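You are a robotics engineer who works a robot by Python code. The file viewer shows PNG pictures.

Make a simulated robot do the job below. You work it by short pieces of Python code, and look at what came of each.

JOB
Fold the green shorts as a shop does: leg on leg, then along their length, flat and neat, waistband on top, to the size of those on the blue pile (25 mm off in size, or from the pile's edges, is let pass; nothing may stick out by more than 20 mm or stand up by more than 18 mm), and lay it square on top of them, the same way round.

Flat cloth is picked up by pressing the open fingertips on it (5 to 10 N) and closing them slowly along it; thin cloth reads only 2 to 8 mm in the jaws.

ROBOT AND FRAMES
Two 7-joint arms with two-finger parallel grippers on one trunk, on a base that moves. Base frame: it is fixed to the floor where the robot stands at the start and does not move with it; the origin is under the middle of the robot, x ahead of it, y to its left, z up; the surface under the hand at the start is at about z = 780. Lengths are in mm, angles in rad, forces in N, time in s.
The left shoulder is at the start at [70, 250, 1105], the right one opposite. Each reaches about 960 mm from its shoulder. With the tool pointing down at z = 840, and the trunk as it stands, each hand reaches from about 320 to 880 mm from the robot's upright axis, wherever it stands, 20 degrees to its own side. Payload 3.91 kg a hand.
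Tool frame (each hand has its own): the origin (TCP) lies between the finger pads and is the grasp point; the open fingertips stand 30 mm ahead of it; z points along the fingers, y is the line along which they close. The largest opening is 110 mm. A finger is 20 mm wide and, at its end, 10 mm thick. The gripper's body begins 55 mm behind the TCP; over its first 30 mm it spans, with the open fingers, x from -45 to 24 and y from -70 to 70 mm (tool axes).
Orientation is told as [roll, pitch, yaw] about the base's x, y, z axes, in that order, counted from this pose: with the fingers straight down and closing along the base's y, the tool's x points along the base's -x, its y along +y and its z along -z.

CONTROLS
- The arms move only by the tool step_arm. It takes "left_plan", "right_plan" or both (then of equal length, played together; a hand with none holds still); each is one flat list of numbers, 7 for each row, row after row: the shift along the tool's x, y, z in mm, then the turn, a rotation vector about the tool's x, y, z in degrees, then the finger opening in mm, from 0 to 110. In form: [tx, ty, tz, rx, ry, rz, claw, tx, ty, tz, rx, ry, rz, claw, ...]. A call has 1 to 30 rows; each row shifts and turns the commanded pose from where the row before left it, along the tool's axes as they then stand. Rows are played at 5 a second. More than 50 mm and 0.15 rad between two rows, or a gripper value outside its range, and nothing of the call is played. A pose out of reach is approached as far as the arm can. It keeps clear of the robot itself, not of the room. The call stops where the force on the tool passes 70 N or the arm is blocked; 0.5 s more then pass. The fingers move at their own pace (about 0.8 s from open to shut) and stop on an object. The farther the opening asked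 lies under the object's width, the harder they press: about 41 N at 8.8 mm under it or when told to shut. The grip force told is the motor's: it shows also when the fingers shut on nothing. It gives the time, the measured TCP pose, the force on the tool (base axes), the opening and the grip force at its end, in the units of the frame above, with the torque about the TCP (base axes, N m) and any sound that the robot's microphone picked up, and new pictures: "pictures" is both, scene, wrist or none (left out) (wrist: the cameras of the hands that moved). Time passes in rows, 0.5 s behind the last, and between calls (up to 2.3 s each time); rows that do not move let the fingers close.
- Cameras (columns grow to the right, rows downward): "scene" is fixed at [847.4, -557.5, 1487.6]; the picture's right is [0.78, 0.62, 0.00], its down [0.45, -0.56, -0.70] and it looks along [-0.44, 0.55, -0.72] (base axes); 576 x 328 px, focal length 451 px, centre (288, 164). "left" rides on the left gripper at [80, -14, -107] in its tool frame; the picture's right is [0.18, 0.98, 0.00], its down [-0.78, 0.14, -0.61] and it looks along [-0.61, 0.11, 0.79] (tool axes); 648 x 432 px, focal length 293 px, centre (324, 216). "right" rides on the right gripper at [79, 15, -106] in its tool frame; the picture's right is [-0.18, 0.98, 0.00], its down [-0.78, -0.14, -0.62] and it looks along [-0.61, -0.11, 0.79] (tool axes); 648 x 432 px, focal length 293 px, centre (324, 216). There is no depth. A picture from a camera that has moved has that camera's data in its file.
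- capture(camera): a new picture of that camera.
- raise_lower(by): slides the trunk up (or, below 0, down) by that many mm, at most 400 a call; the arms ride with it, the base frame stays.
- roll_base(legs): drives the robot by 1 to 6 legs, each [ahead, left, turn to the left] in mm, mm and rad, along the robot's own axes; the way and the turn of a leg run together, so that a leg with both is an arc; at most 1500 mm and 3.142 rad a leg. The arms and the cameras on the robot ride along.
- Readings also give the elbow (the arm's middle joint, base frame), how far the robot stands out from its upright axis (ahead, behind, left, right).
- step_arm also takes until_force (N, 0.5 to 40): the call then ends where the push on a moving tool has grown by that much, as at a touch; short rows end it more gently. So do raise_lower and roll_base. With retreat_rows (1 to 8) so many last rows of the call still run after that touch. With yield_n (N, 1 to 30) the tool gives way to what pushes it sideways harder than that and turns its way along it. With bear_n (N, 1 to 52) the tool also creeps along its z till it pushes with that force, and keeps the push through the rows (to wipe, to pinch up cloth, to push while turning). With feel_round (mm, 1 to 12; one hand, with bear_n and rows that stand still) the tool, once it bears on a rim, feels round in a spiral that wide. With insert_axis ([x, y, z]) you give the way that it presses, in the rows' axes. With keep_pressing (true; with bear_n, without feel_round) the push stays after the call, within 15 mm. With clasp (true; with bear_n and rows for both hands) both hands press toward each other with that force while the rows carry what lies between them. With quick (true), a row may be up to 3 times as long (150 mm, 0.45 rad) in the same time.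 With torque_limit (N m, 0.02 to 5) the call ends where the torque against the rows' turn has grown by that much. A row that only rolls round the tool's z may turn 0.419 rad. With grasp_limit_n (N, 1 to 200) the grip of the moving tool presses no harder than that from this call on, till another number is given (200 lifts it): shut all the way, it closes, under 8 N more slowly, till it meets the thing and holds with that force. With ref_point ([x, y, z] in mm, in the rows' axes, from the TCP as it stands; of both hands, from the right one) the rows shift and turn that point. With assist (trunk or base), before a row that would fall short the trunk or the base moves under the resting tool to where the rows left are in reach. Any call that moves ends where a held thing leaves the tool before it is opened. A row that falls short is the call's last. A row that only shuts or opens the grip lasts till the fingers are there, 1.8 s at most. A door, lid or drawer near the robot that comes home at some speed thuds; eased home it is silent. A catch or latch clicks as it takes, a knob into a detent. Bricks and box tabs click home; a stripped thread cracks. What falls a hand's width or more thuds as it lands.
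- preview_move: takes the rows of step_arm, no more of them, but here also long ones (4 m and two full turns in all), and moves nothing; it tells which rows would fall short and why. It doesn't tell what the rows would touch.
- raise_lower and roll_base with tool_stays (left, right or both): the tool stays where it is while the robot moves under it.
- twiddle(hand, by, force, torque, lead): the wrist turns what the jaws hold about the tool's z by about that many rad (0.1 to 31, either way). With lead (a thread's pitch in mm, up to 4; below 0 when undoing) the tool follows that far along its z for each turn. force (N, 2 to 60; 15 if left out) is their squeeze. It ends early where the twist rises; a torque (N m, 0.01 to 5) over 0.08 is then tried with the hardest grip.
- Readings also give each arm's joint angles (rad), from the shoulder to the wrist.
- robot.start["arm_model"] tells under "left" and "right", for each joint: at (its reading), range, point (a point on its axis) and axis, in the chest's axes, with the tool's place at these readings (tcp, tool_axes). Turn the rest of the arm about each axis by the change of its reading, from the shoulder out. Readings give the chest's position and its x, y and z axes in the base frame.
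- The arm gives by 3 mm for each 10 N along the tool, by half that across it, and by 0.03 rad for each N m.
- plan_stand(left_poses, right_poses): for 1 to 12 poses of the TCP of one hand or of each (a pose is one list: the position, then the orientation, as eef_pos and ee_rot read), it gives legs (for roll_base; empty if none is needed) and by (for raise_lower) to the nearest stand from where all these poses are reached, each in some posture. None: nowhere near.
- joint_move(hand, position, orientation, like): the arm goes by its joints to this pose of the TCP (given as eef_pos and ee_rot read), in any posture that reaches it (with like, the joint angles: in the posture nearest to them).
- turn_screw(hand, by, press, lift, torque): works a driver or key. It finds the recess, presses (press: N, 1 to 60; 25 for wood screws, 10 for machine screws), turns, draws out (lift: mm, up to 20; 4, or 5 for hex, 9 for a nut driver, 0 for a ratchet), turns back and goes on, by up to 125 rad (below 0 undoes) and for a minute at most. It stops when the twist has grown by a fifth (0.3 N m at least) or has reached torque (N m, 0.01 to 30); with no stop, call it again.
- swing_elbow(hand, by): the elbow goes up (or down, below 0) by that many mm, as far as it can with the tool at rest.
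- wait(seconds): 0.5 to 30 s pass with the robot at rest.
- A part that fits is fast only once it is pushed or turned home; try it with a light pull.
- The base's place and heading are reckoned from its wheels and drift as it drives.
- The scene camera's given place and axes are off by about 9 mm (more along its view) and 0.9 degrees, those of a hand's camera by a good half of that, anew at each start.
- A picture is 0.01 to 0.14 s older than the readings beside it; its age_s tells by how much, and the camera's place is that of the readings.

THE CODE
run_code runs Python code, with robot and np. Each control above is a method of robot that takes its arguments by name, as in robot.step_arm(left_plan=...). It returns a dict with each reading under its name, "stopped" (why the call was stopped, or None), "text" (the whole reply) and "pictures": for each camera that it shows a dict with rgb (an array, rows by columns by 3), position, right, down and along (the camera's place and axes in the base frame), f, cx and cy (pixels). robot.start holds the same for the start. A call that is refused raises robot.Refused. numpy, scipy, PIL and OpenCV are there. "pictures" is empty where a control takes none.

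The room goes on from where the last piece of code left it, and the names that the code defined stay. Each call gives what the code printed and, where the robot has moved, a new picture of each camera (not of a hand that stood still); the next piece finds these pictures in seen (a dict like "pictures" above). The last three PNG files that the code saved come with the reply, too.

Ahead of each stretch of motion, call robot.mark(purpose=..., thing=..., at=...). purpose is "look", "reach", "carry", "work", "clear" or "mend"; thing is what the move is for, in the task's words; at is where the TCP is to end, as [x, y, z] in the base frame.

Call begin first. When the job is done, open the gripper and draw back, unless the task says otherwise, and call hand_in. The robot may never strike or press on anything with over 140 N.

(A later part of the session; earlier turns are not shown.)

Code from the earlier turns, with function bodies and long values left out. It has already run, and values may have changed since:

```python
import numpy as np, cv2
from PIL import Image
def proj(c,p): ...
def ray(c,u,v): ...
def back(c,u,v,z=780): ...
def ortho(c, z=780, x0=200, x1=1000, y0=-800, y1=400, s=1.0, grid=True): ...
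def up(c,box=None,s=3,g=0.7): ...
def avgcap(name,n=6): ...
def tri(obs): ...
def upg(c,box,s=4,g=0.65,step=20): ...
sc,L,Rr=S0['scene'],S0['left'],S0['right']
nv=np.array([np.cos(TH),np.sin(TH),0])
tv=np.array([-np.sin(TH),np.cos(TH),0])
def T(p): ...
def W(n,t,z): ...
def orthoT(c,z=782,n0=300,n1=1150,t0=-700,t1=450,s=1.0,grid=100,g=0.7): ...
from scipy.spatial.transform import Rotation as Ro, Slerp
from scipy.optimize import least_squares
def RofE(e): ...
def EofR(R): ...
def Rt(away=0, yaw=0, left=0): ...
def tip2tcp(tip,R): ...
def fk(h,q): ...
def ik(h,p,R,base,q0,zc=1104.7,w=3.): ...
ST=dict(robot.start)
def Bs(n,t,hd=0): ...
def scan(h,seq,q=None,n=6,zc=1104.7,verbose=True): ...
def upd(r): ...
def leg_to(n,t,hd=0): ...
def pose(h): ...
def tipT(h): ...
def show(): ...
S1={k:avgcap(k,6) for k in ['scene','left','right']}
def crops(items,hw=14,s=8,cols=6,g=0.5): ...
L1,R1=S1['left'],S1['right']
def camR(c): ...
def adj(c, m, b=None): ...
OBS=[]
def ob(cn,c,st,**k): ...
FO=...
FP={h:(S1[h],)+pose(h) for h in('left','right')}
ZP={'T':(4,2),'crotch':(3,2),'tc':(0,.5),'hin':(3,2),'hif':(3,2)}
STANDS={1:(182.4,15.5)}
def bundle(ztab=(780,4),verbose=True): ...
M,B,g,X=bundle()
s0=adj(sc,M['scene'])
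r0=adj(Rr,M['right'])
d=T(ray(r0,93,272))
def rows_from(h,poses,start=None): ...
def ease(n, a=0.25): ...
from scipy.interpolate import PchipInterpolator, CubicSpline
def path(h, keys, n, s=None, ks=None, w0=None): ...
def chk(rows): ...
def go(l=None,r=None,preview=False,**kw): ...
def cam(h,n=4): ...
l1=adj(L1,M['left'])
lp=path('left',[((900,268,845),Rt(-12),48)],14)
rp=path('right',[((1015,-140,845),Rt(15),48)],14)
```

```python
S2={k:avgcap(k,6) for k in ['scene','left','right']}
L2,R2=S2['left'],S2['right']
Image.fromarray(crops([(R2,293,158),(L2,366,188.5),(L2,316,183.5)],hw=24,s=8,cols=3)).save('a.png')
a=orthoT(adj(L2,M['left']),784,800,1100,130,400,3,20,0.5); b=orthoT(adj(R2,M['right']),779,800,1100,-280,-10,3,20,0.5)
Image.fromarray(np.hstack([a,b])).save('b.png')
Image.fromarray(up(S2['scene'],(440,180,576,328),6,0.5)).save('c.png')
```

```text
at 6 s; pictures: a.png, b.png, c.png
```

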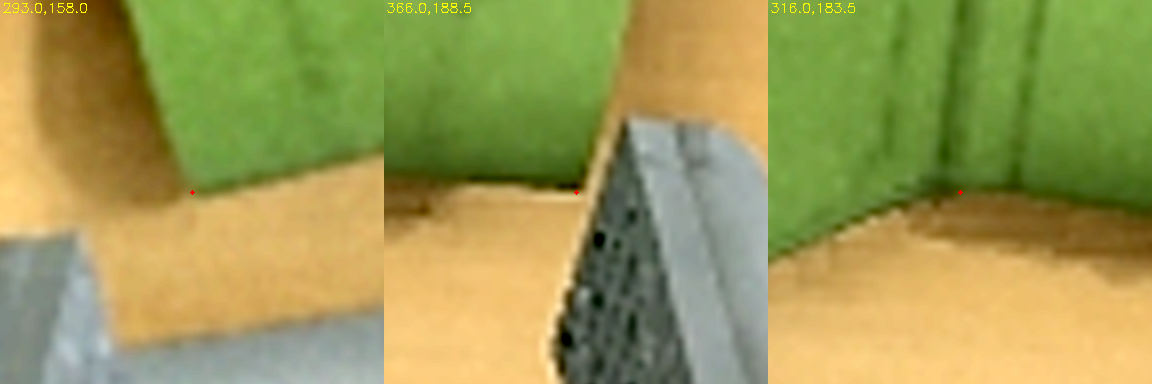

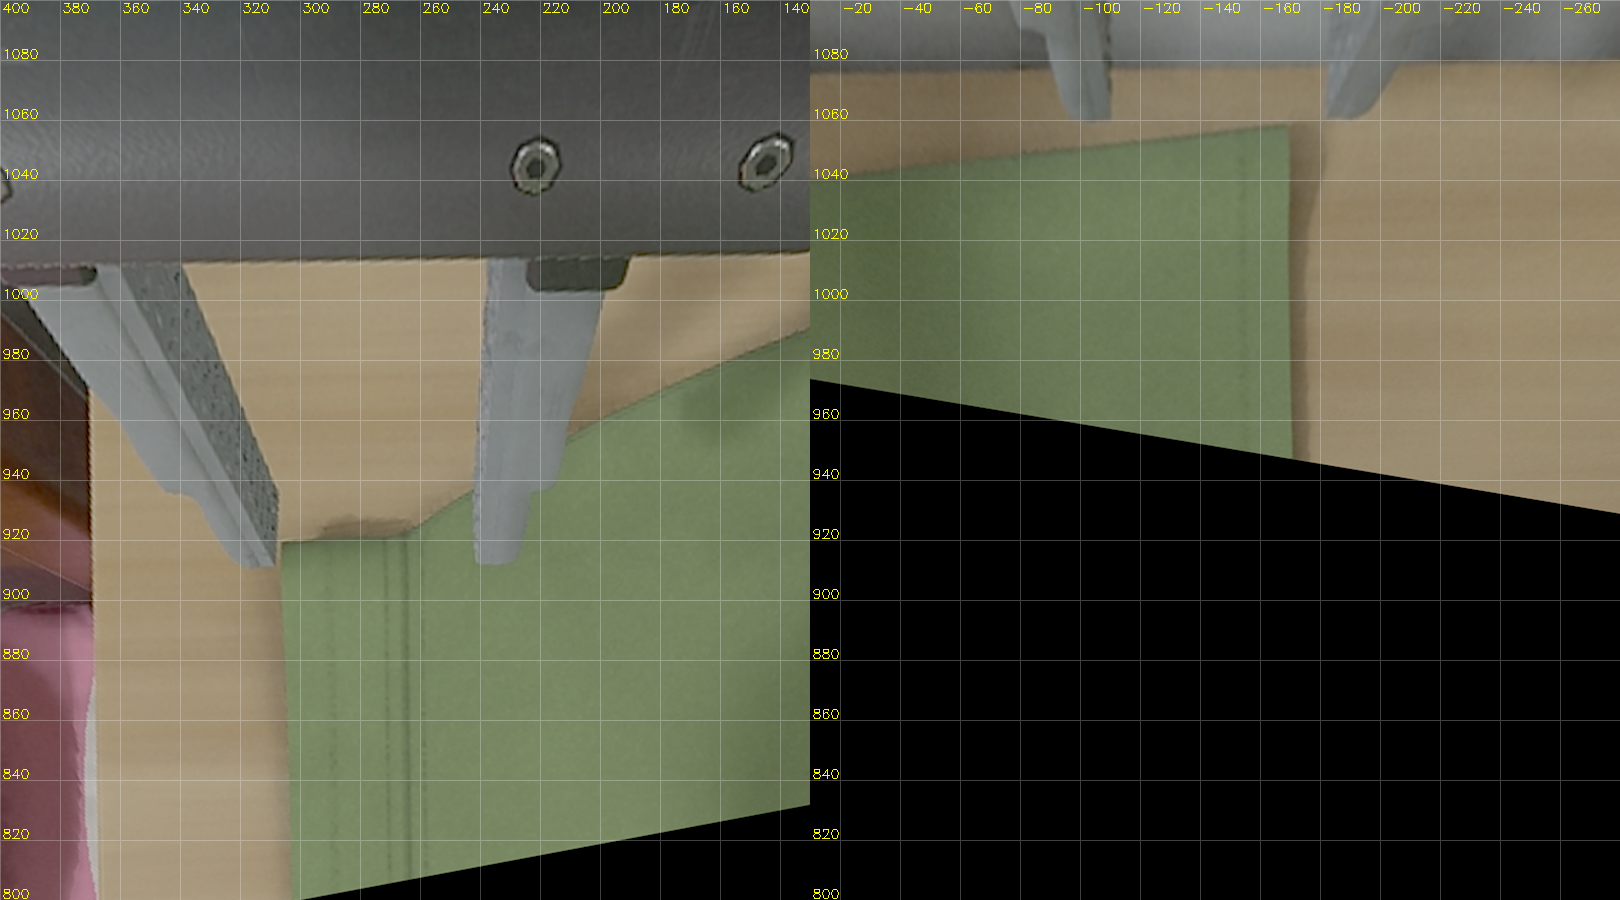

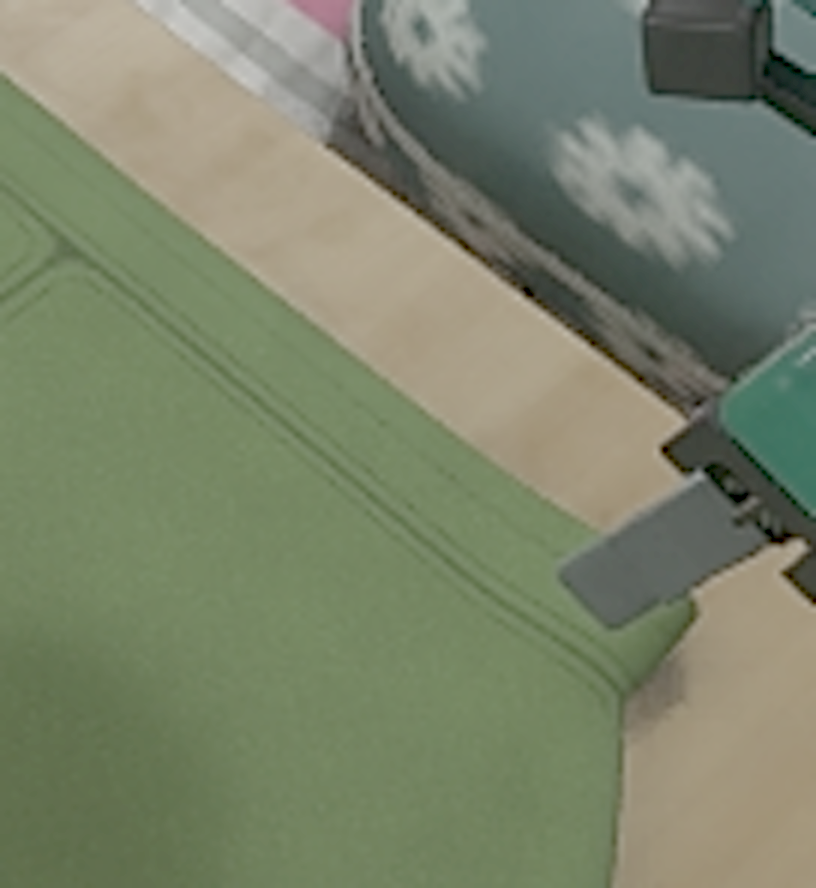

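```python
lp=path('left',[((896,270,794),Rt(-12),48)],5,w0=48); rp=path('right',[((1034,-134,794),Rt(15),48)],5,w0=48)
robot.mark(purpose='reach',thing='far leg of the green shorts (waistband and hem corners)',at=[float(v) for v in tip2tcp((1037,-134,782),Rt(15))])
r=go(lp,rp)
if not ST['stopped']:
    still=[0,0,0,0,0,0,48]*8
    r=upd(robot.step_arm(left_plan=still,right_plan=still,bear_n=7,keep_pressing=True)); show(); print(r['text'][-400:])
```

```text
{'left_plan': (5, np.float64(12.4), np.float64(0.001)), 'right_plan': (5, np.float64(13.3), np.float64(0.001))}
t 7.5 stopped None base [171.  64.] 1.2 chest z 1105.0
left tip [895.  270.6 793.7] rot [-0.1 12.1 -0.3] F [0.1 0.1 0. ] w 47.2 g 0.1 elbow [ 610.  444. 1041.] q [ 1.4   0.36 -1.47  0.92  1.53 -1.68  0.54]
right tip [1034.1 -133.5  793.5] rot [  0.2 -15.   -0.3] F [-0.5  0.5  0.6] w 47.2 g 0.1 elbow [ 629. -272. 1040.] q [ 1.4   0.28 -1.44  0.71 -1.86  1.26 -2.68]
["left joints allow a turn about the tool's z of: [3.491, -2.443]", "right joints allow a turn about the tool's z of: [5.76, -0.175]"]
t 9.3 stopped None base [171.  64.] 1.2 chest z 1105.0
left tip [892.9 270.3 785. ] rot [-0.  12.  -0.3] F [0.3 0.5 7. ] w 47.2 g 0.2 elbow [ 609.  443. 1036.] q [ 1.38  0.36 -1.47  0.92  1.52 -1.67  0.54]
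right tip [1036.6 -133.4  786.8] rot [  0.1 -15.   -0.3] F [-1.4  1.4  6.5] w 47.2 g 0.0 elbow [ 630. -263. 1037.] q [ 1.39  0.26 -1.44  0.66 -1.86  1.24 -2.7 ]
3.0, 1037.1]
left joints allow a turn about the tool's z of: [3.491, -2.443]
right joints allow a turn about the tool's z of: [5.76, -0.175]
trunk travel left (down, up): [-540.0, 400.0]
robot x, y, heading: [182.4, 15.6, -0.252]
stands out: [880.0, 290.0, 450.0, 410.0]
chest position: [184.7, 14.7, 1105.0]
chest axes: [[0.9671, -0.2544, -0.0038], [0.2544, 0.9671, -0.0001], [0.0037, -0.0009, 1.0]]
at 9 s; pictures: scene, right, left
```

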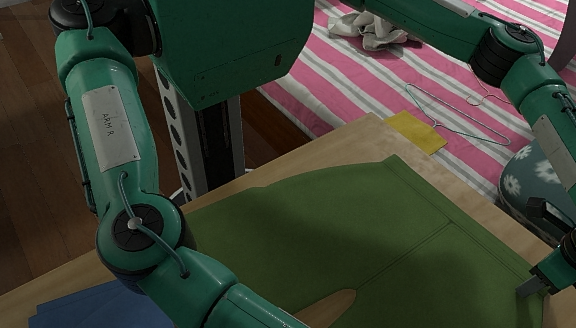

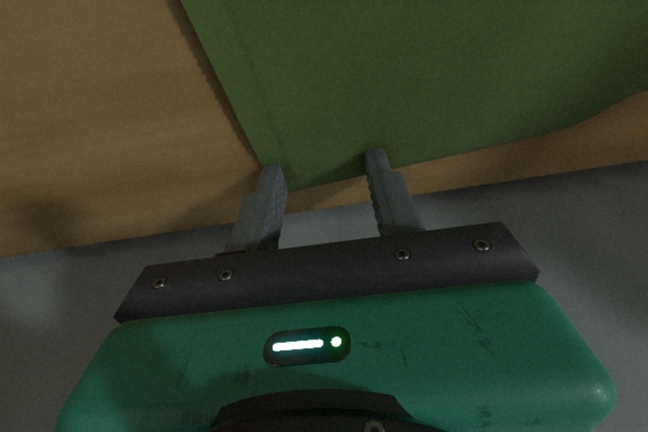

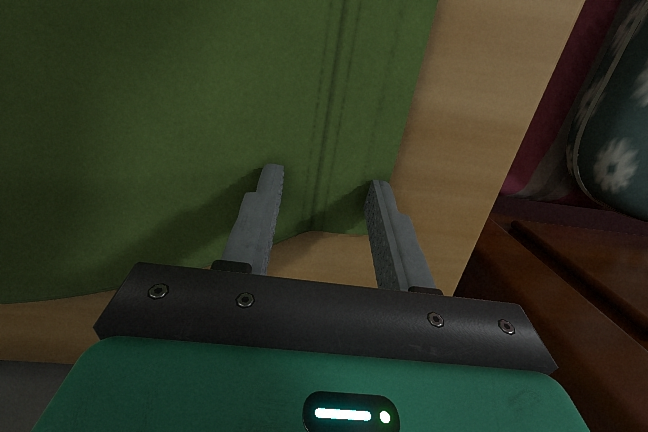

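```python
def pinch_rows(w0,dy,step=5,tail=3):
    ws=list(np.arange(w0-step,6,-step)); out=[]
    for w in ws: out+=[0,dy/len(ws),0,0,0,0,float(w)]
    return out+[0,0,0,0,0,0,0]*tail
robot.mark(purpose='work',thing='pinch up the far leg of the green shorts',at=[float(v) for v in pose('right')[0]+17*tv])
r=upd(robot.step_arm(left_plan=pinch_rows(48,-17),right_plan=pinch_rows(48,17),bear_n=7)); show()
c1=avgcap('left',3); c2=avgcap('right',3)
Image.fromarray(np.hstack([up(c1,(200,60,460,290),3,0.5),up(c2,(200,60,460,290),3,0.5)])).save('a.png')
```

```text
t 16.6 stopped None base [171.  64.] 1.2 chest z 1104.9
left tip [892.4 254.  785.3] rot [-0.1 12.  -0.1] F [0.4 0.4 7.1] w 10.0 g 40.5 elbow [ 612.  434. 1034.] q [ 1.38  0.34 -1.46  0.92  1.51 -1.67  0.56]
right tip [1037.4 -116.9  786.6] rot [  0.1 -15.2  -0.3] F [-0.7 -0.3  5.3] w 2.8 g 19.4 elbow [ 632. -252. 1038.] q [ 1.39  0.23 -1.44  0.65 -1.86  1.24 -2.68]
at 17 s; pictures: scene, right, left, a.png
```

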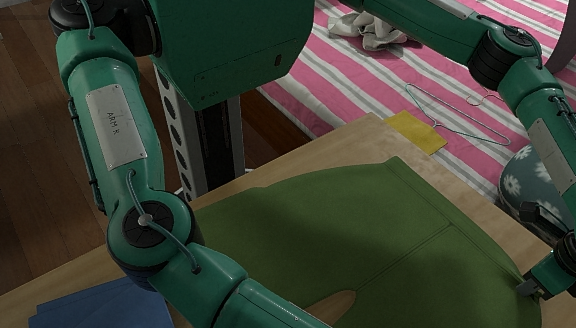

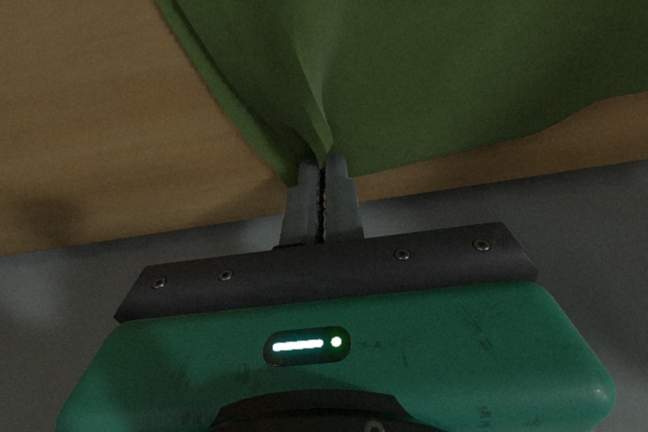

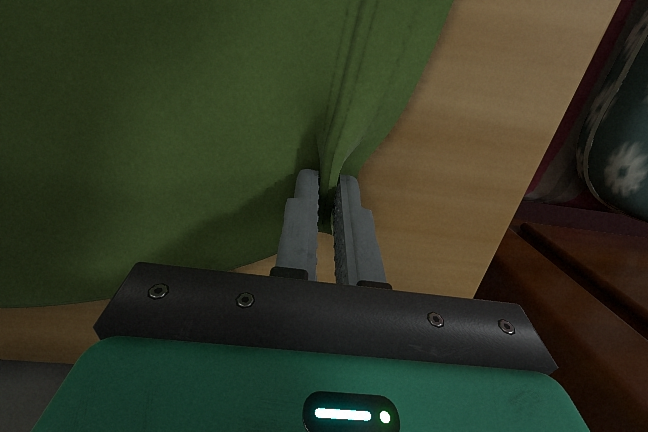

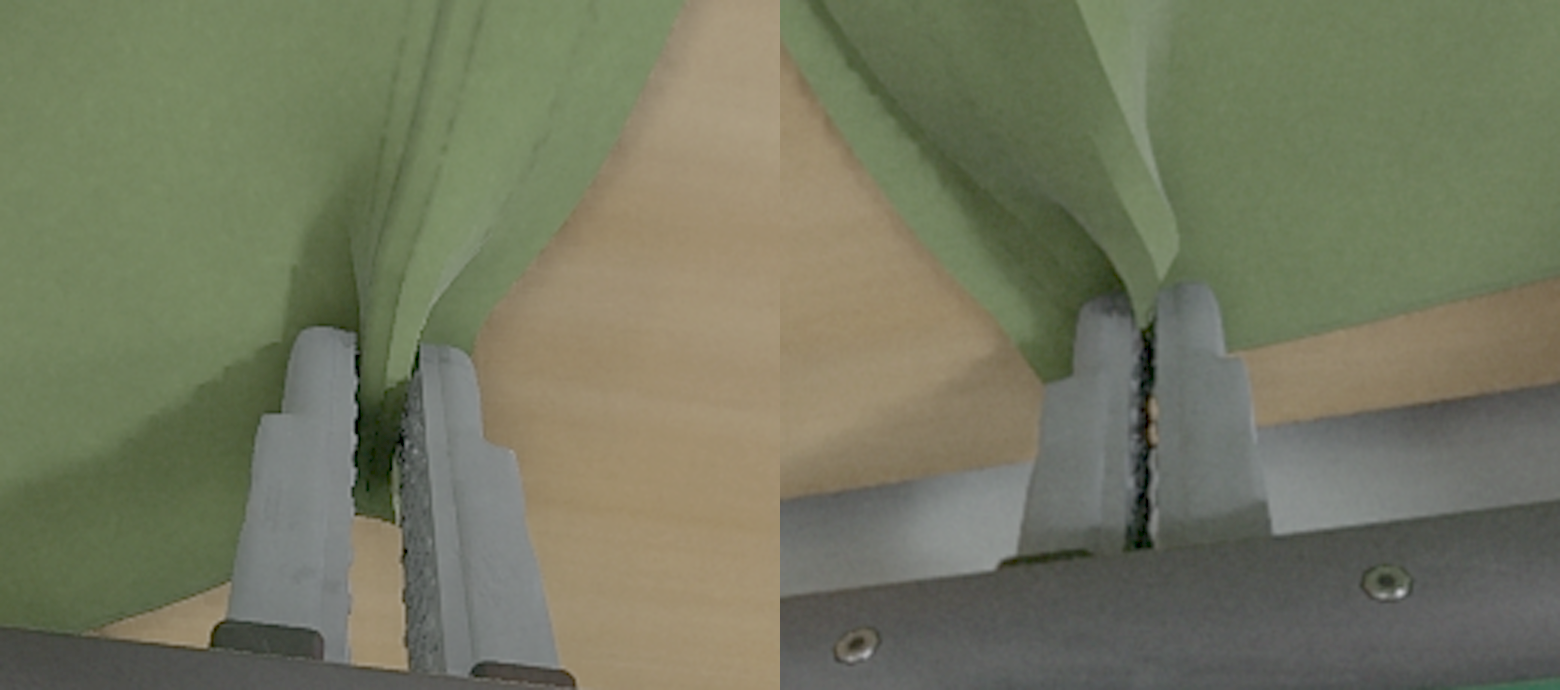

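```python
lp=path('left',[((852,254,865),Rt(8),0)],12,w0=0); rp=path('right',[((862,-117,975),Rt(35),0)],12,w0=0)
robot.mark(purpose='work',thing='fold the far leg of the green shorts onto the near leg',at=[float(v) for v in tip2tcp((432,-117,810),Rt(55))])
r=go(lp,rp)
```

```text
{'left_plan': (12, np.float64(9.7), np.float64(0.035)), 'right_plan': (12, np.float64(26.4), np.float64(0.035))}
t 19.4 stopped None base [171.  64.] 1.2 chest z 1104.0
left tip [851.6 253.  861.7] rot [ 0.2 -7.7  0. ] F [ 0.2 -0.1 -0.1] w 10.0 g 39.7 elbow [ 572.  529. 1064.] q [ 1.44  0.6  -1.44  1.52  1.35 -1.54  0.9 ]
right tip [ 861.6 -117.7  971.8] rot [ -0.  -34.7   0. ] F [-0.3  1.3  0.1] w 2.8 g 18.4 elbow [ 553. -439. 1105.] q [ 1.56  0.75 -1.42  1.85 -2.09  1.44 -2.02]
["left joints allow a turn about the tool's z of: [3.84, -2.094]", "right joints allow a turn about the tool's z of: [5.585, -1.047]"]
at 19 s; pictures: scene, right, left
```

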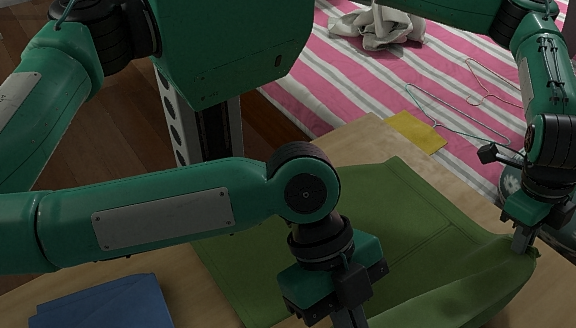

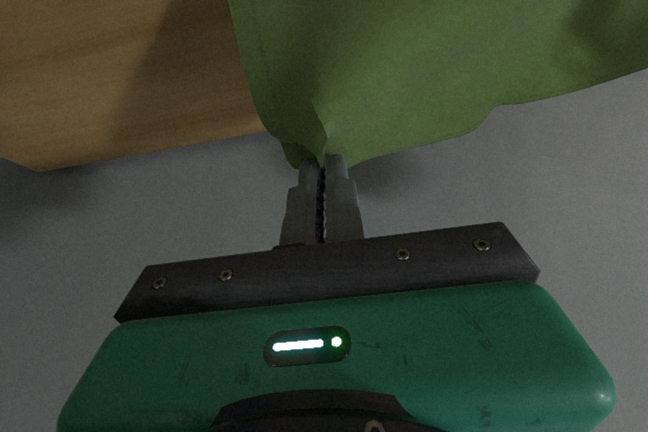

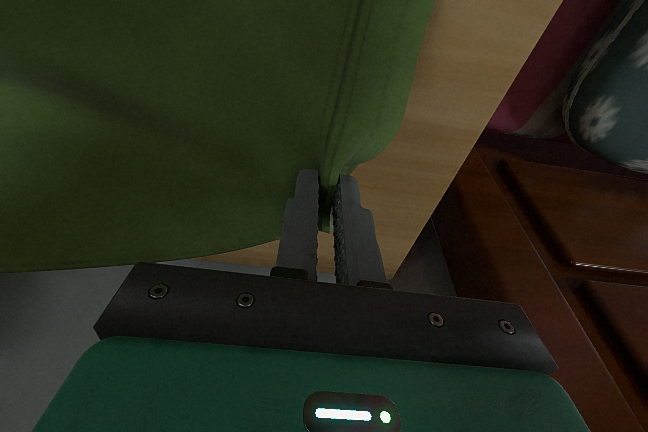

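```python
S3={k:avgcap(k,4) for k in ['scene','left','right']}
Image.fromarray(up(S3['scene'],(280,140,576,328),5,0.5)).save('a.png')
Image.fromarray(up(S3['right'],(180,0,648,260),3,0.45)).save('b.png')
b0=(ST['robot x, y, heading'][0],ST['robot x, y, heading'][1],ST['robot x, y, heading'][2])
for bn,bt in((-70,30),(-70,-10),(-100,-10)):
  for a in (50,60,70):
   for yw in (0,20):
    q,w,el,wr=scan('right',[((862,-117,975),Rt(35),b0),((862-171+bn,-117+bt-64,975),Rt(35),Bs(bn,bt)),((432,-117,810),Rt(a,yw),Bs(bn,bt))],q=np.array(ST['right_joint angles']),verbose=False)
    print(bn,bt,a,yw,q.round(2),round(w,1),el.round(0))
```

```text
-70 30 50 0 [ 1.49  0.69 -2.05  2.39 -2.86  1.53 -1.2 ] 0.2 [ 320. -463. 1072.]
-70 30 50 20 [ 1.49  0.69 -2.06  2.39 -2.86  1.53 -1.55] 0.2 [ 320. -463. 1072.]
-70 30 60 0 [ 1.86  0.26 -2.57  2.39 -2.86  1.57 -0.58] 10.7 [ 380. -314. 1201.]
-70 30 60 20 [ 1.86  0.26 -2.57  2.39 -2.86  1.57 -0.93] 10.7 [ 380. -314. 1201.]
-70 30 70 0 [ 1.79  0.15 -2.57  2.36 -2.86  1.79 -0.5 ] 32.4 [ 393. -271. 1176.]
-70 30 70 20 [ 1.79  0.15 -2.57  2.36 -2.86  1.79 -0.85] 32.4 [ 393. -271. 1176.]
-70 -10 50 0 [ 1.34  0.61 -1.88  2.35 -2.86  1.64 -1.29] 0.1 [ 331. -474. 1022.]
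-70 -10 50 20 [ 1.34  0.61 -1.88  2.35 -2.86  1.64 -1.64] 0.0 [ 331. -474. 1022.]
-70 -10 60 0 [ 1.77  0.26 -2.45  2.35 -2.86  1.63 -0.67] 0.2 [ 387. -351. 1167.]
-70 -10 60 20 [ 1.77  0.26 -2.45  2.35 -2.86  1.63 -1.02] 0.1 [ 387. -351. 1167.]
-70 -10 70 0 [ 1.78  0.07 -2.57  2.32 -2.86  1.8  -0.47] 11.0 [ 397. -277. 1172.]
-70 -10 70 20 [ 1.78  0.07 -2.57  2.32 -2.86  1.8  -0.82] 11.0 [ 397. -277. 1172.]
-100 -10 50 0 [ 1.27  0.63 -1.77  2.28 -2.86  1.59 -1.4 ] 0.0 [ 290. -483. 1004.]
-100 -10 50 20 [ 1.28  0.63 -1.78  2.28 -2.86  1.58 -1.74] 0.0 [ 291. -482. 1007.]
-100 -10 60 0 [ 1.78  0.29 -2.44  2.28 -2.86  1.54 -0.71] 0.2 [ 353. -362. 1174.]
-100 -10 60 20 [ 1.78  0.29 -2.44  2.28 -2.86  1.54 -1.06] 0.2 [ 353. -362. 1174.]
-100 -10 70 0 [ 1.81  0.09 -2.57  2.26 -2.86  1.7  -0.5 ] 13.0 [ 364. -286. 1184.]
-100 -10 70 20 [ 1.81  0.09 -2.57  2.26 -2.86  1.7  -0.85] 13.0 [ 364. -286. 1184.]
at 20 s; pictures: a.png, b.png
```

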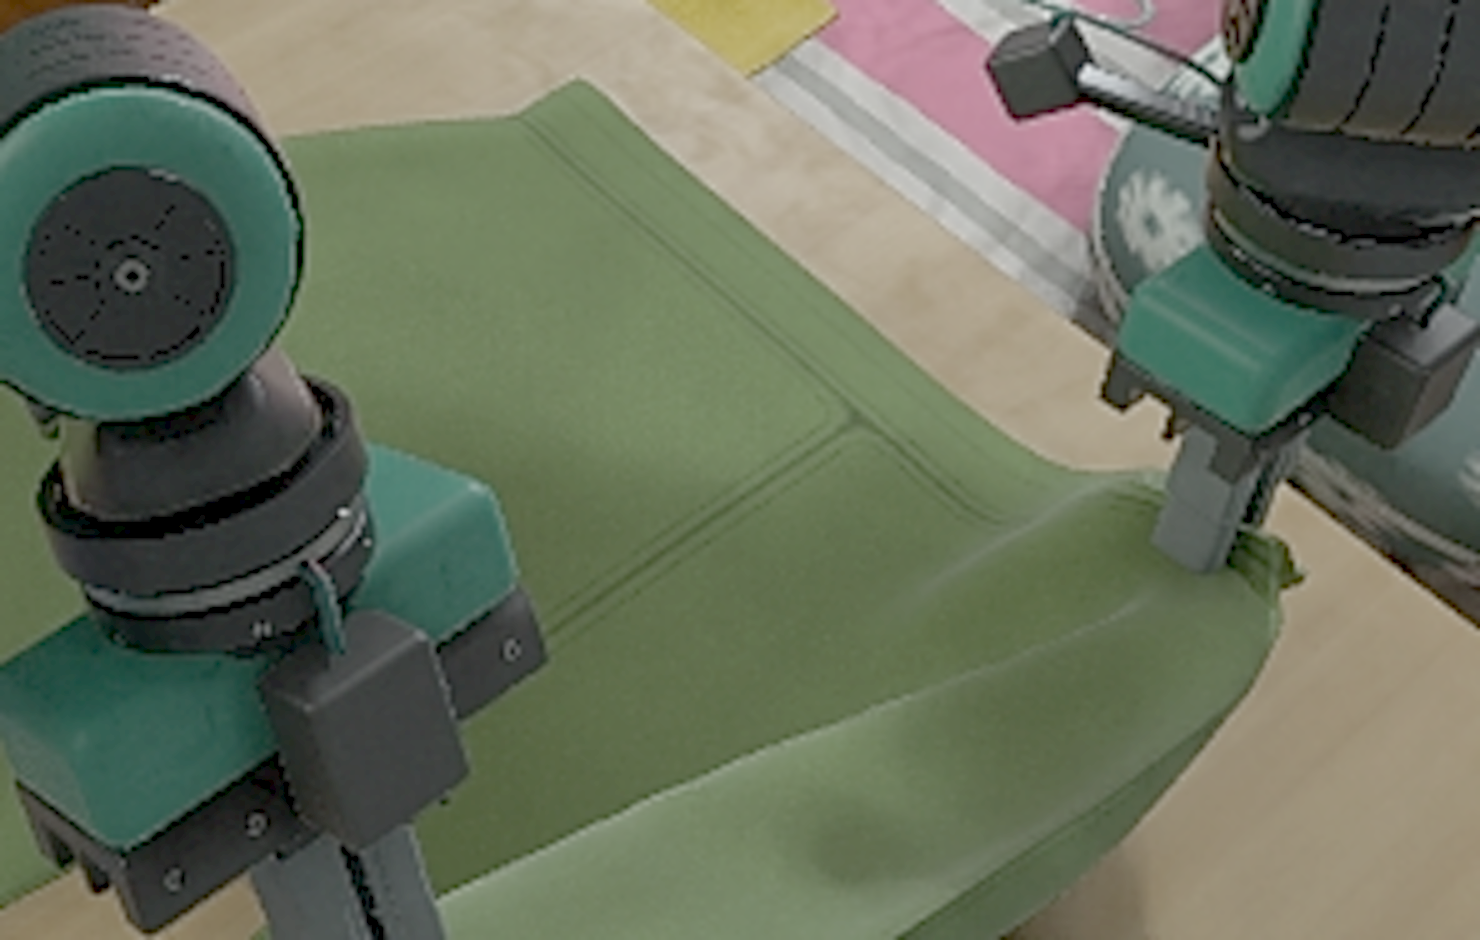

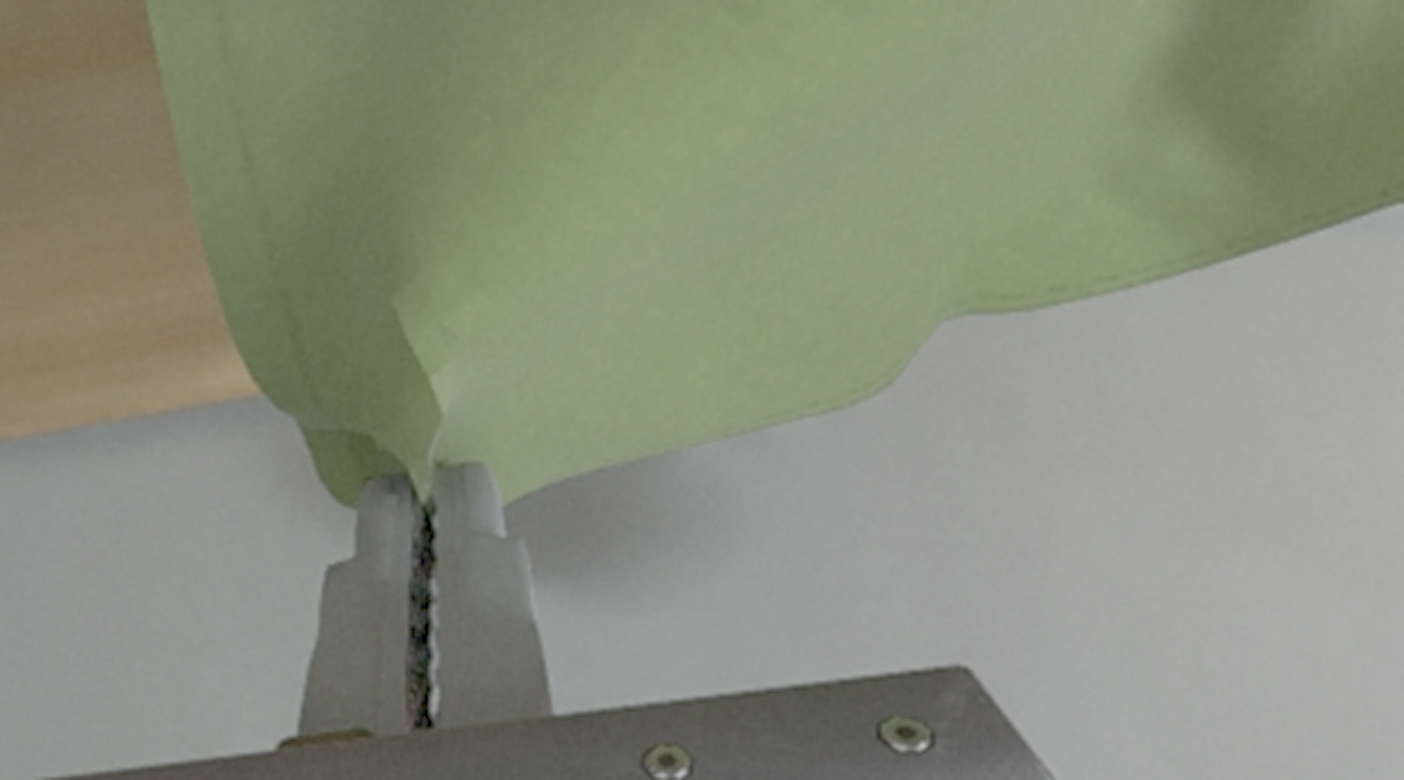

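```python
for bn,bt,zc in((-80,64,1105),(-80,64,1020),(-130,64,1105),(-130,64,1020),(-130,64,950)):
  for a,lf in ((45,0),(55,0),(65,0),(55,20),(65,20),(75,20),(75,35)):
    Rr_=Ro.from_euler('z',np.radians(lf)).as_matrix()@Rt(a)
    q,w,el,wr=scan('right',[((862-171+bn,-117,975),Rt(35),Bs(bn,bt)),((432,-117,815),Rr_,Bs(bn,bt))],q=np.array(ST['right_joint angles']),verbose=False,zc=zc,n=4)
    print(bn,bt,zc,a,lf,q.round(2),round(w,1),el.round(0))
```

```text
-80 64 1105 45 0 [ 1.2   0.88 -1.65  2.39 -2.79  1.49 -1.55] 0.0 [ 242. -484. 1008.]
-80 64 1105 55 0 [ 1.92  0.44 -2.57  2.4  -2.86  1.4  -0.72] 11.5 [ 342. -349. 1216.]
-80 64 1105 65 0 [ 1.86  0.31 -2.57  2.39 -2.86  1.63 -0.61] 38.1 [ 365. -297. 1201.]
-80 64 1105 55 20 [ 0.07  0.65 -0.42  2.4  -2.86  1.19 -2.66] 1.6 [  33. -423.  785.]
-80 64 1105 65 20 [-0.16  0.4  -0.2   2.39 -2.86  0.98 -3.  ] 6.3 [ -46. -339.  737.]
-80 64 1105 75 20 [-0.25  0.43 -0.18  2.34 -2.86  0.67 -3.  ] 14.4 [ -77. -352.  748.]
-80 64 1105 75 35 [-0.08  0.89 -0.44  2.28 -2.86  0.41 -2.67] 0.3 [ -10. -493.  847.]
-80 64 1020 45 0 [ 1.37  0.89 -1.55  2.46 -2.53  1.57 -1.58] 0.0 [ 253. -487.  970.]
-80 64 1020 55 0 [ 1.31  0.9  -1.61  2.5  -2.82  1.6  -1.54] 0.0 [ 248. -487.  952.]
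-80 64 1020 65 0 [ 2.08  0.42 -2.57  2.51 -2.86  1.52 -0.67] 11.2 [ 322. -340. 1189.]
-80 64 1020 55 20 [ 1.24  1.12 -1.52  2.5  -2.76  1.12 -1.87] 0.0 [ 175. -538.  959.]
-80 64 1020 65 20 [ 0.12  0.66 -0.36  2.51 -2.86  1.19 -2.63] 1.1 [  51. -427.  706.]
-80 64 1020 75 20 [-0.11  0.36 -0.15  2.5  -2.86  0.98 -3.  ] 2.4 [ -27. -326.  646.]
-80 64 1020 75 35 [ 0.14  1.07 -0.52  2.42 -2.86  0.55 -2.41] 0.2 [  38. -533.  824.]
-130 64 1105 45 0 [ 1.23  0.86 -1.62  2.25 -2.73  1.4  -1.61] 0.0 [ 202. -477. 1013.]
-130 64 1105 55 0 [ 1.94  0.46 -2.57  2.28 -2.86  1.26 -0.77] 6.2 [ 286. -356. 1222.]
-130 64 1105 65 0 [ 1.9   0.34 -2.57  2.27 -2.86  1.47 -0.67] 36.3 [ 307. -311. 1214.]
-130 64 1105 55 20 [ 0.59  0.95 -0.98  2.27 -2.86  1.03 -2.2 ] 0.6 [  88. -504.  909.]
-130 64 1105 65 20 [-0.03  0.38 -0.23  2.27 -2.86  0.99 -3.  ] 0.6 [ -47. -332.  732.]
-130 64 1105 75 20 [-0.11  0.41 -0.22  2.24 -2.86  0.7  -3.  ] 10.6 [ -77. -343.  737.]
-130 64 1105 75 35 [ 0.14  0.92 -0.59  2.17 -2.86  0.39 -2.58] 0.2 [  -6. -499.  859.]
-130 64 1020 45 0 [ 1.39  0.87 -1.53  2.32 -2.51  1.48 -1.66] 0.0 [ 209. -481.  972.]
-130 64 1020 55 0 [ 1.32  0.88 -1.58  2.37 -2.78  1.49 -1.6 ] 0.0 [ 203. -484.  956.]
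-130 64 1020 65 0 [ 2.1   0.45 -2.57  2.39 -2.86  1.38 -0.73] 9.8 [ 264. -352. 1193.]
-130 64 1020 55 20 [ 1.26  1.07 -1.5   2.36 -2.69  1.05 -1.94] 0.0 [ 142. -529.  959.]
-130 64 1020 65 20 [ 0.43  0.88 -0.66  2.38 -2.86  1.07 -2.34] 0.6 [  67. -487.  787.]
-130 64 1020 75 20 [ 0.03  0.4  -0.21  2.37 -2.86  0.97 -2.94] 0.4 [ -25. -340.  652.]
-130 64 1020 75 35 [ 0.42  1.09 -0.75  2.3  -2.86  0.51 -2.32] 0.2 [  37. -535.  846.]
-130 64 950 45 0 [ 1.52  0.87 -1.45  2.33 -2.32  1.55 -1.71] 0.0 [ 214. -481.  939.]
-130 64 950 55 0 [ 1.46  0.89 -1.49  2.4  -2.57  1.55 -1.64] 0.0 [ 209. -485.  925.]
-130 64 950 65 0 [ 1.4   0.89 -1.55  2.44 -2.86  1.56 -1.59] 0.0 [ 205. -486.  906.]
-130 64 950 55 20 [ 1.39  1.08 -1.4   2.39 -2.46  1.12 -2.01] 0.0 [ 147. -530.  917.]
-130 64 950 65 20 [ 1.29  1.11 -1.41  2.43 -2.76  1.04 -1.89] 0.0 [ 130. -537.  900.]
-130 64 950 75 20 [ 0.33  0.72 -0.41  2.45 -2.86  1.09 -2.52] 0.5 [  59. -446.  668.]
-130 64 950 75 35 [ 0.98  1.23 -1.19  2.37 -2.86  0.55 -2.04] 0.1 [  71. -559.  874.]
at 20 s; pictures: none, as the robot has not moved
```

```python
x,y,h=ST['robot x, y, heading']
D=Ro.from_euler('z',-h).apply(-240*nv)
r=upd(robot.roll_base(legs=[[float(D[0]),float(D[1]),0.0]])); show()
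S4={k:avgcap(k,4) for k in ['scene','left','right']}
Image.fromarray(up(S4['scene'],(150,80,576,328),3.4,0.55)).save('a.png')
```

```text
t 21.9 stopped None base [-70.  62.] 1.0 chest z 1104.2
left tip [614.7 253.4 858.7] rot [ 0.2 -7.5  0. ] F [ 0.2 -0.  -0.2] w 10.0 g 40.4 elbow [ 332.  529. 1063.] q [ 1.44  0.6  -1.44  1.52  1.35 -1.54  0.89]
right tip [ 624.7 -117.1  969. ] rot [  0.  -34.4   0. ] F [-0.6  1.4 -0.2] w 2.8 g 19.1 elbow [ 315. -437. 1104.] q [ 1.56  0.75 -1.43  1.85 -2.08  1.44 -2.02]
at 23 s; pictures: scene, right, left, a.png
```

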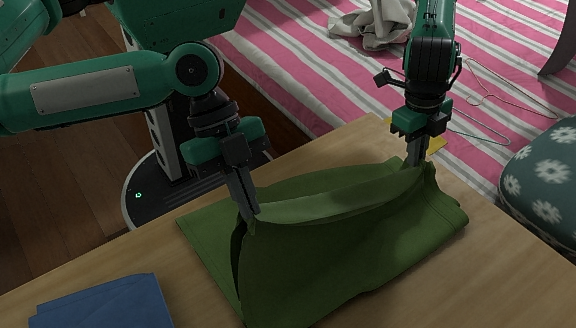

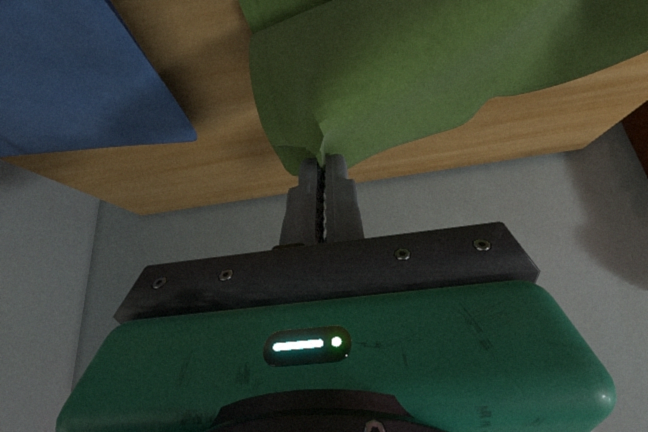

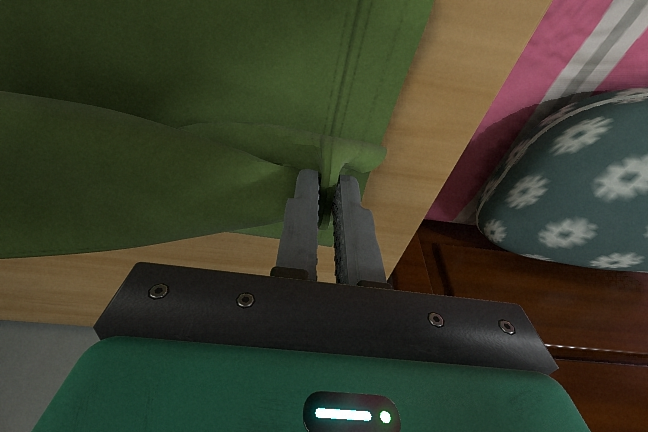

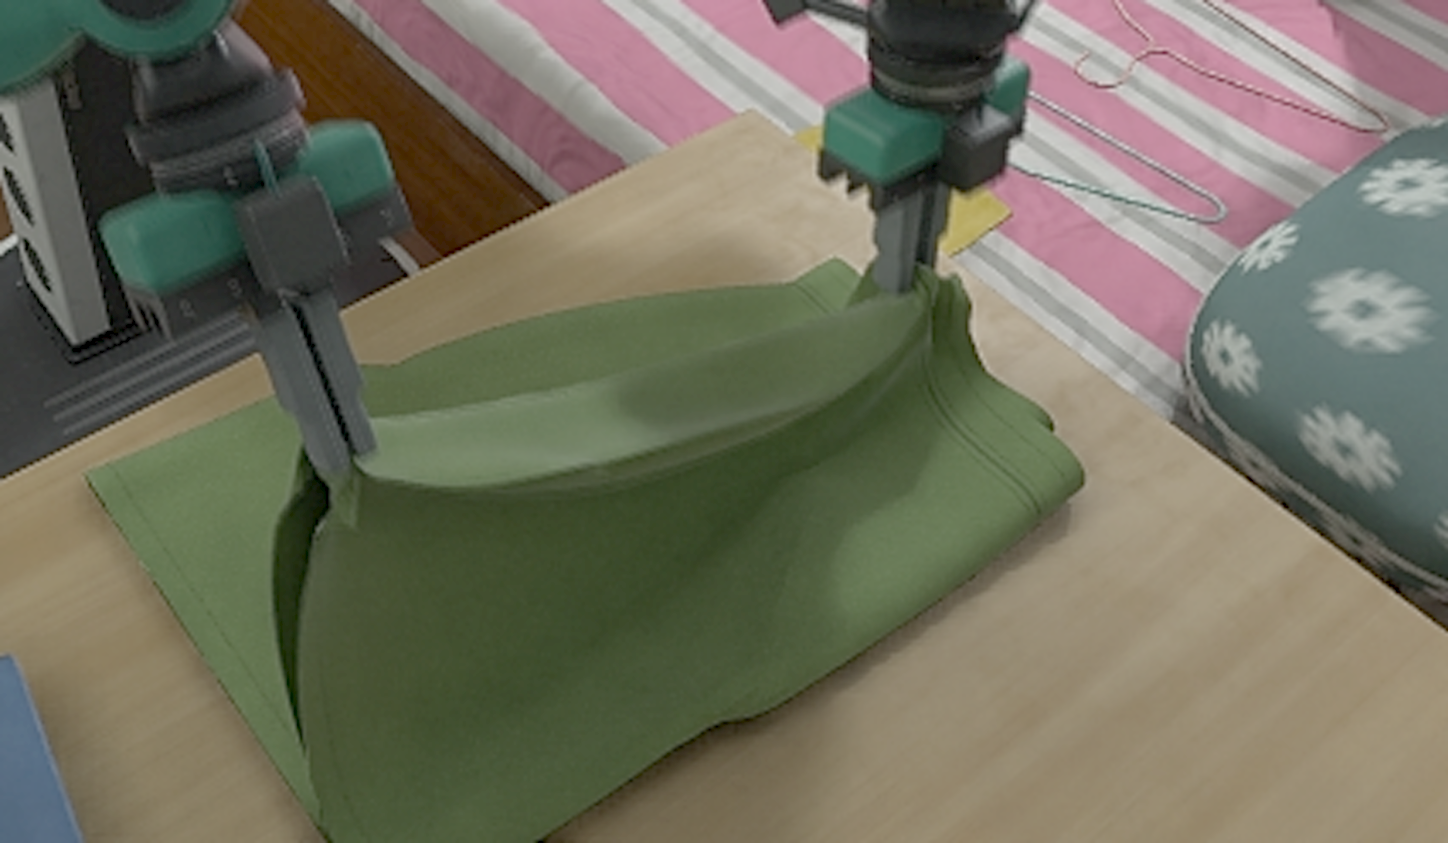

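```python
lp=path('left',[((585,254,848),Rt(60),0)],12,w0=0); rp=path('right',[((475,-117,905),Rt(56),0)],12,w0=0)
go(lp,rp,preview=True)
b0=tuple(ST['robot x, y, heading'])
scan('right',[((625,-117,969),Rt(35),b0),((475,-117,905),Rt(56),b0)],q=np.array(ST['right_joint angles']))
scan('left',[((615,254,859),Rt(8),b0),((585,254,848),Rt(60),b0)],q=np.array(ST['left_joint angles']))
```

```text
{'left_plan': (12, np.float64(6.0), np.float64(0.093)), 'right_plan': (12, np.float64(17.5), np.float64(0.038))}
every row is in reach
right (625, -117, 969) [ 1.55  0.74 -1.43  1.84 -2.1   1.42 -2.02] 0.0 [ 319. -438. 1103.] [ 499. -117. 1149.]
right (475, -117, 905) [ 1.32  0.91 -1.59  2.44 -2.81  1.54 -1.56] 0.0 [ 266. -486. 1041.] [ 293. -117. 1028.]
left (615, 254, 859) [ 1.43  0.6  -1.44  1.5   1.35 -1.53  0.88] 0.0 [ 334.  527. 1062.] [ 584.  254. 1077.]
left (585, 254, 848) [ 1.17  0.82 -1.53  2.08  0.17 -1.25  1.48] 0.0 [258. 597. 996.] [395. 254. 958.]
at 23 s; pictures: scene
```

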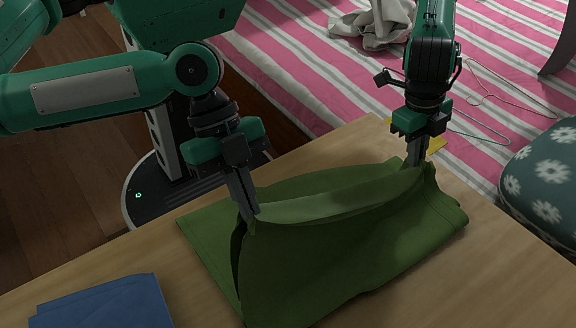

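```python
r=go(lp,rp)
S5={k:avgcap(k,4) for k in ['scene','left','right']}
Image.fromarray(up(S5['scene'],(150,80,576,328),3.4,0.55)).save('a.png')
```

```text
{'left_plan': (12, np.float64(6.0), np.float64(0.093)), 'right_plan': (12, np.float64(17.5), np.float64(0.038))}
t 26.1 stopped None base [-70.  62.] 1.0 chest z 1104.1
left tip [582.6 254.2 850.2] rot [ -0.  -60.    0.1] F [ 0.1 -0.4 -0.1] w 10.0 g 40.6 elbow [ 259.  598. 1001.] q [ 1.2   0.82 -1.54  2.09  0.18 -1.26  1.49]
right tip [ 473.4 -117.2  906.6] rot [ -0.2 -56.    0. ] F [-0.3  2.1  0.6] w 2.8 g 18.6 elbow [ 261. -486. 1042.] q [ 1.33  0.92 -1.58  2.45 -2.8   1.55 -1.57]
["left joints allow a turn about the tool's z of: [5.236, -2.967]", "right joints allow a turn about the tool's z of: [4.712, -2.094]"]
at 26 s; pictures: scene, right, left, a.png
```

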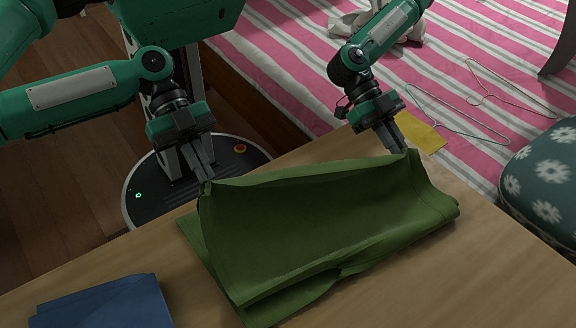

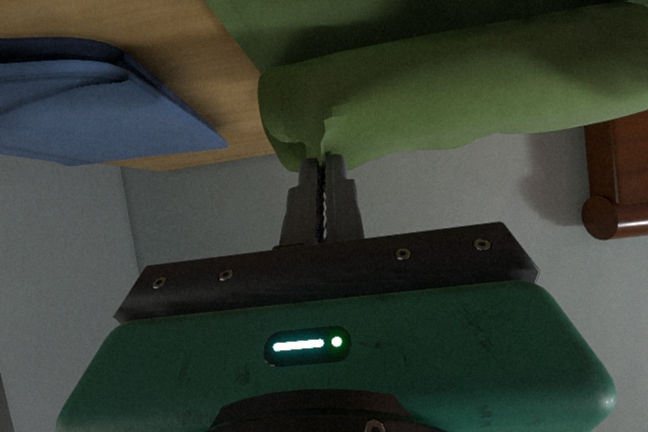

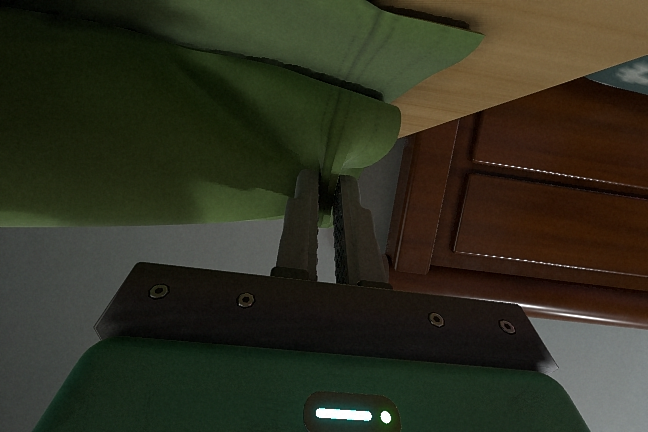

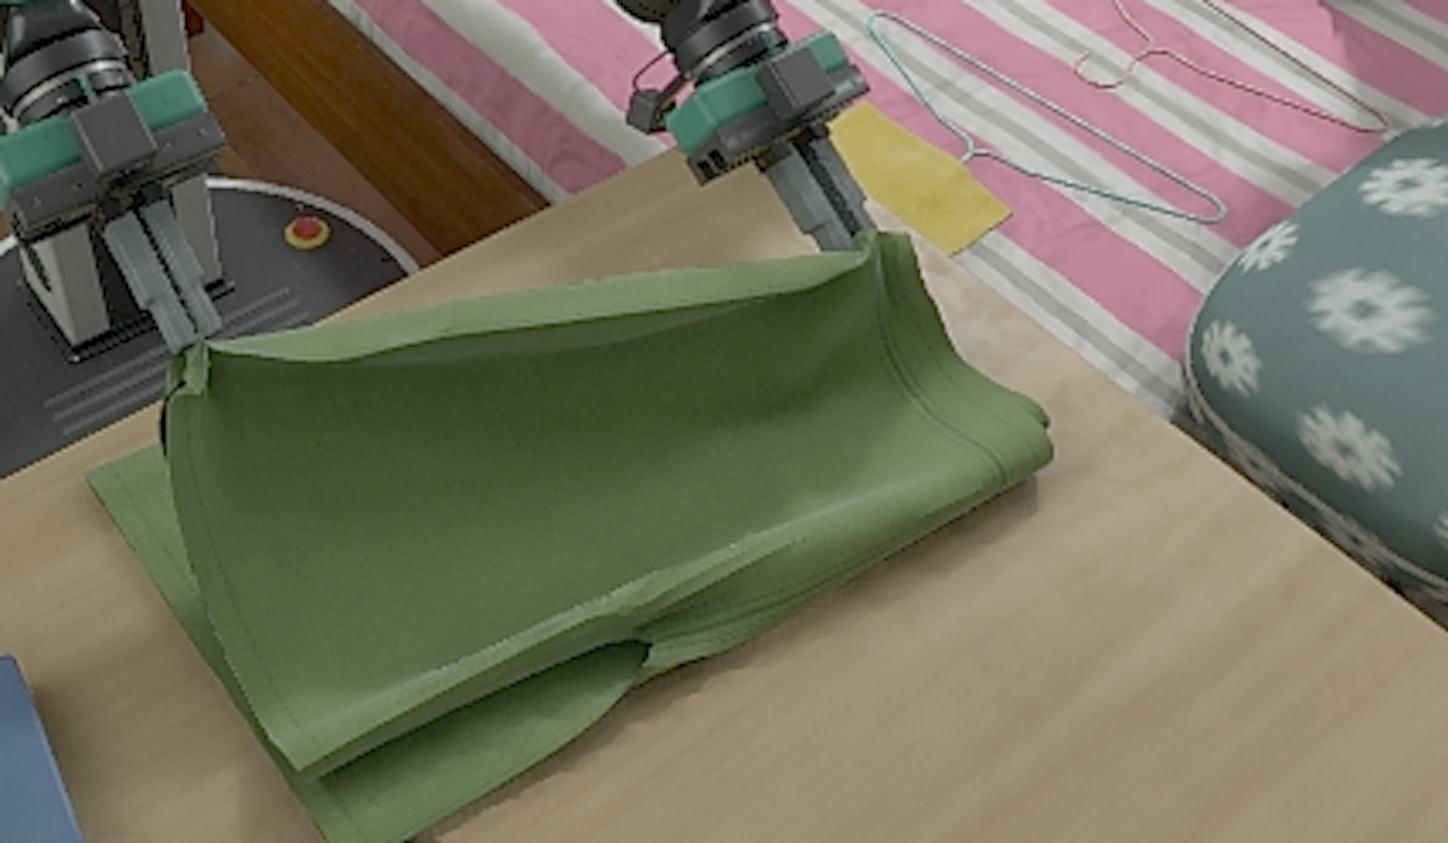

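```python
M,B,g,X=bundle(ztab=(780,0.7))
def sca(c): return adj(c,M['scene'])
a=orthoT(sca(sc),785,350,850,-250,380,1.3,50); b=orthoT(sca(S5['scene']),790,350,850,-250,380,1.3,50)
Image.fromarray(np.hstack([a,b])).save('a.png')
Image.fromarray(up(S5['scene'],(220,200,470,328),6,0.5)).save('b.png')
for h in('left','right'):
    print(h,proj(sca(S5['scene']),W(*tipT(h))))
Image.fromarray(np.vstack([up(S5['left'],(0,0,648,260),2,0.45),up(S5['right'],(0,0,648,260),2,0.45)])).save('c.png')
```

```text
cost 18.79820627599882 44 g [  9.2  54.5  30.  779.7]
scene [ 2.2  2.9 -2. ] [-0.3   0.02 -0.54]
left [-0.3 -6.  -1.8] [-0.36 -0.33 -0.18]
right [-1.8  7.1 -9.3] [ 0.66  0.81 -0.49]
stand 1 [ 0.1 -1.6] -0.37
T [725. 256. 783.]; bff [ 794. -303.  794.]; bfn [ 515. -262.  807.]; bwf [ 761. -573.  792.]; bwn [ 566. -535.  805.]; bx [ 557. -469.  798.]; crotch [729.  10. 781.]; cur [ 729. -760.  703.]; hif [ 766. -178.  783.]; hin [ 697. -179.  782.]; tc [381. 363. 780.]; wfl [920. 262. 786.]; wft [918. 301. 788.]; wnl [528. 256. 785.]; wnt [528. 297. 786.]; 
left [402.92591529 154.59643569]
right [209.685708   181.87508039]
at 26 s; pictures: a.png, b.png, c.png
```

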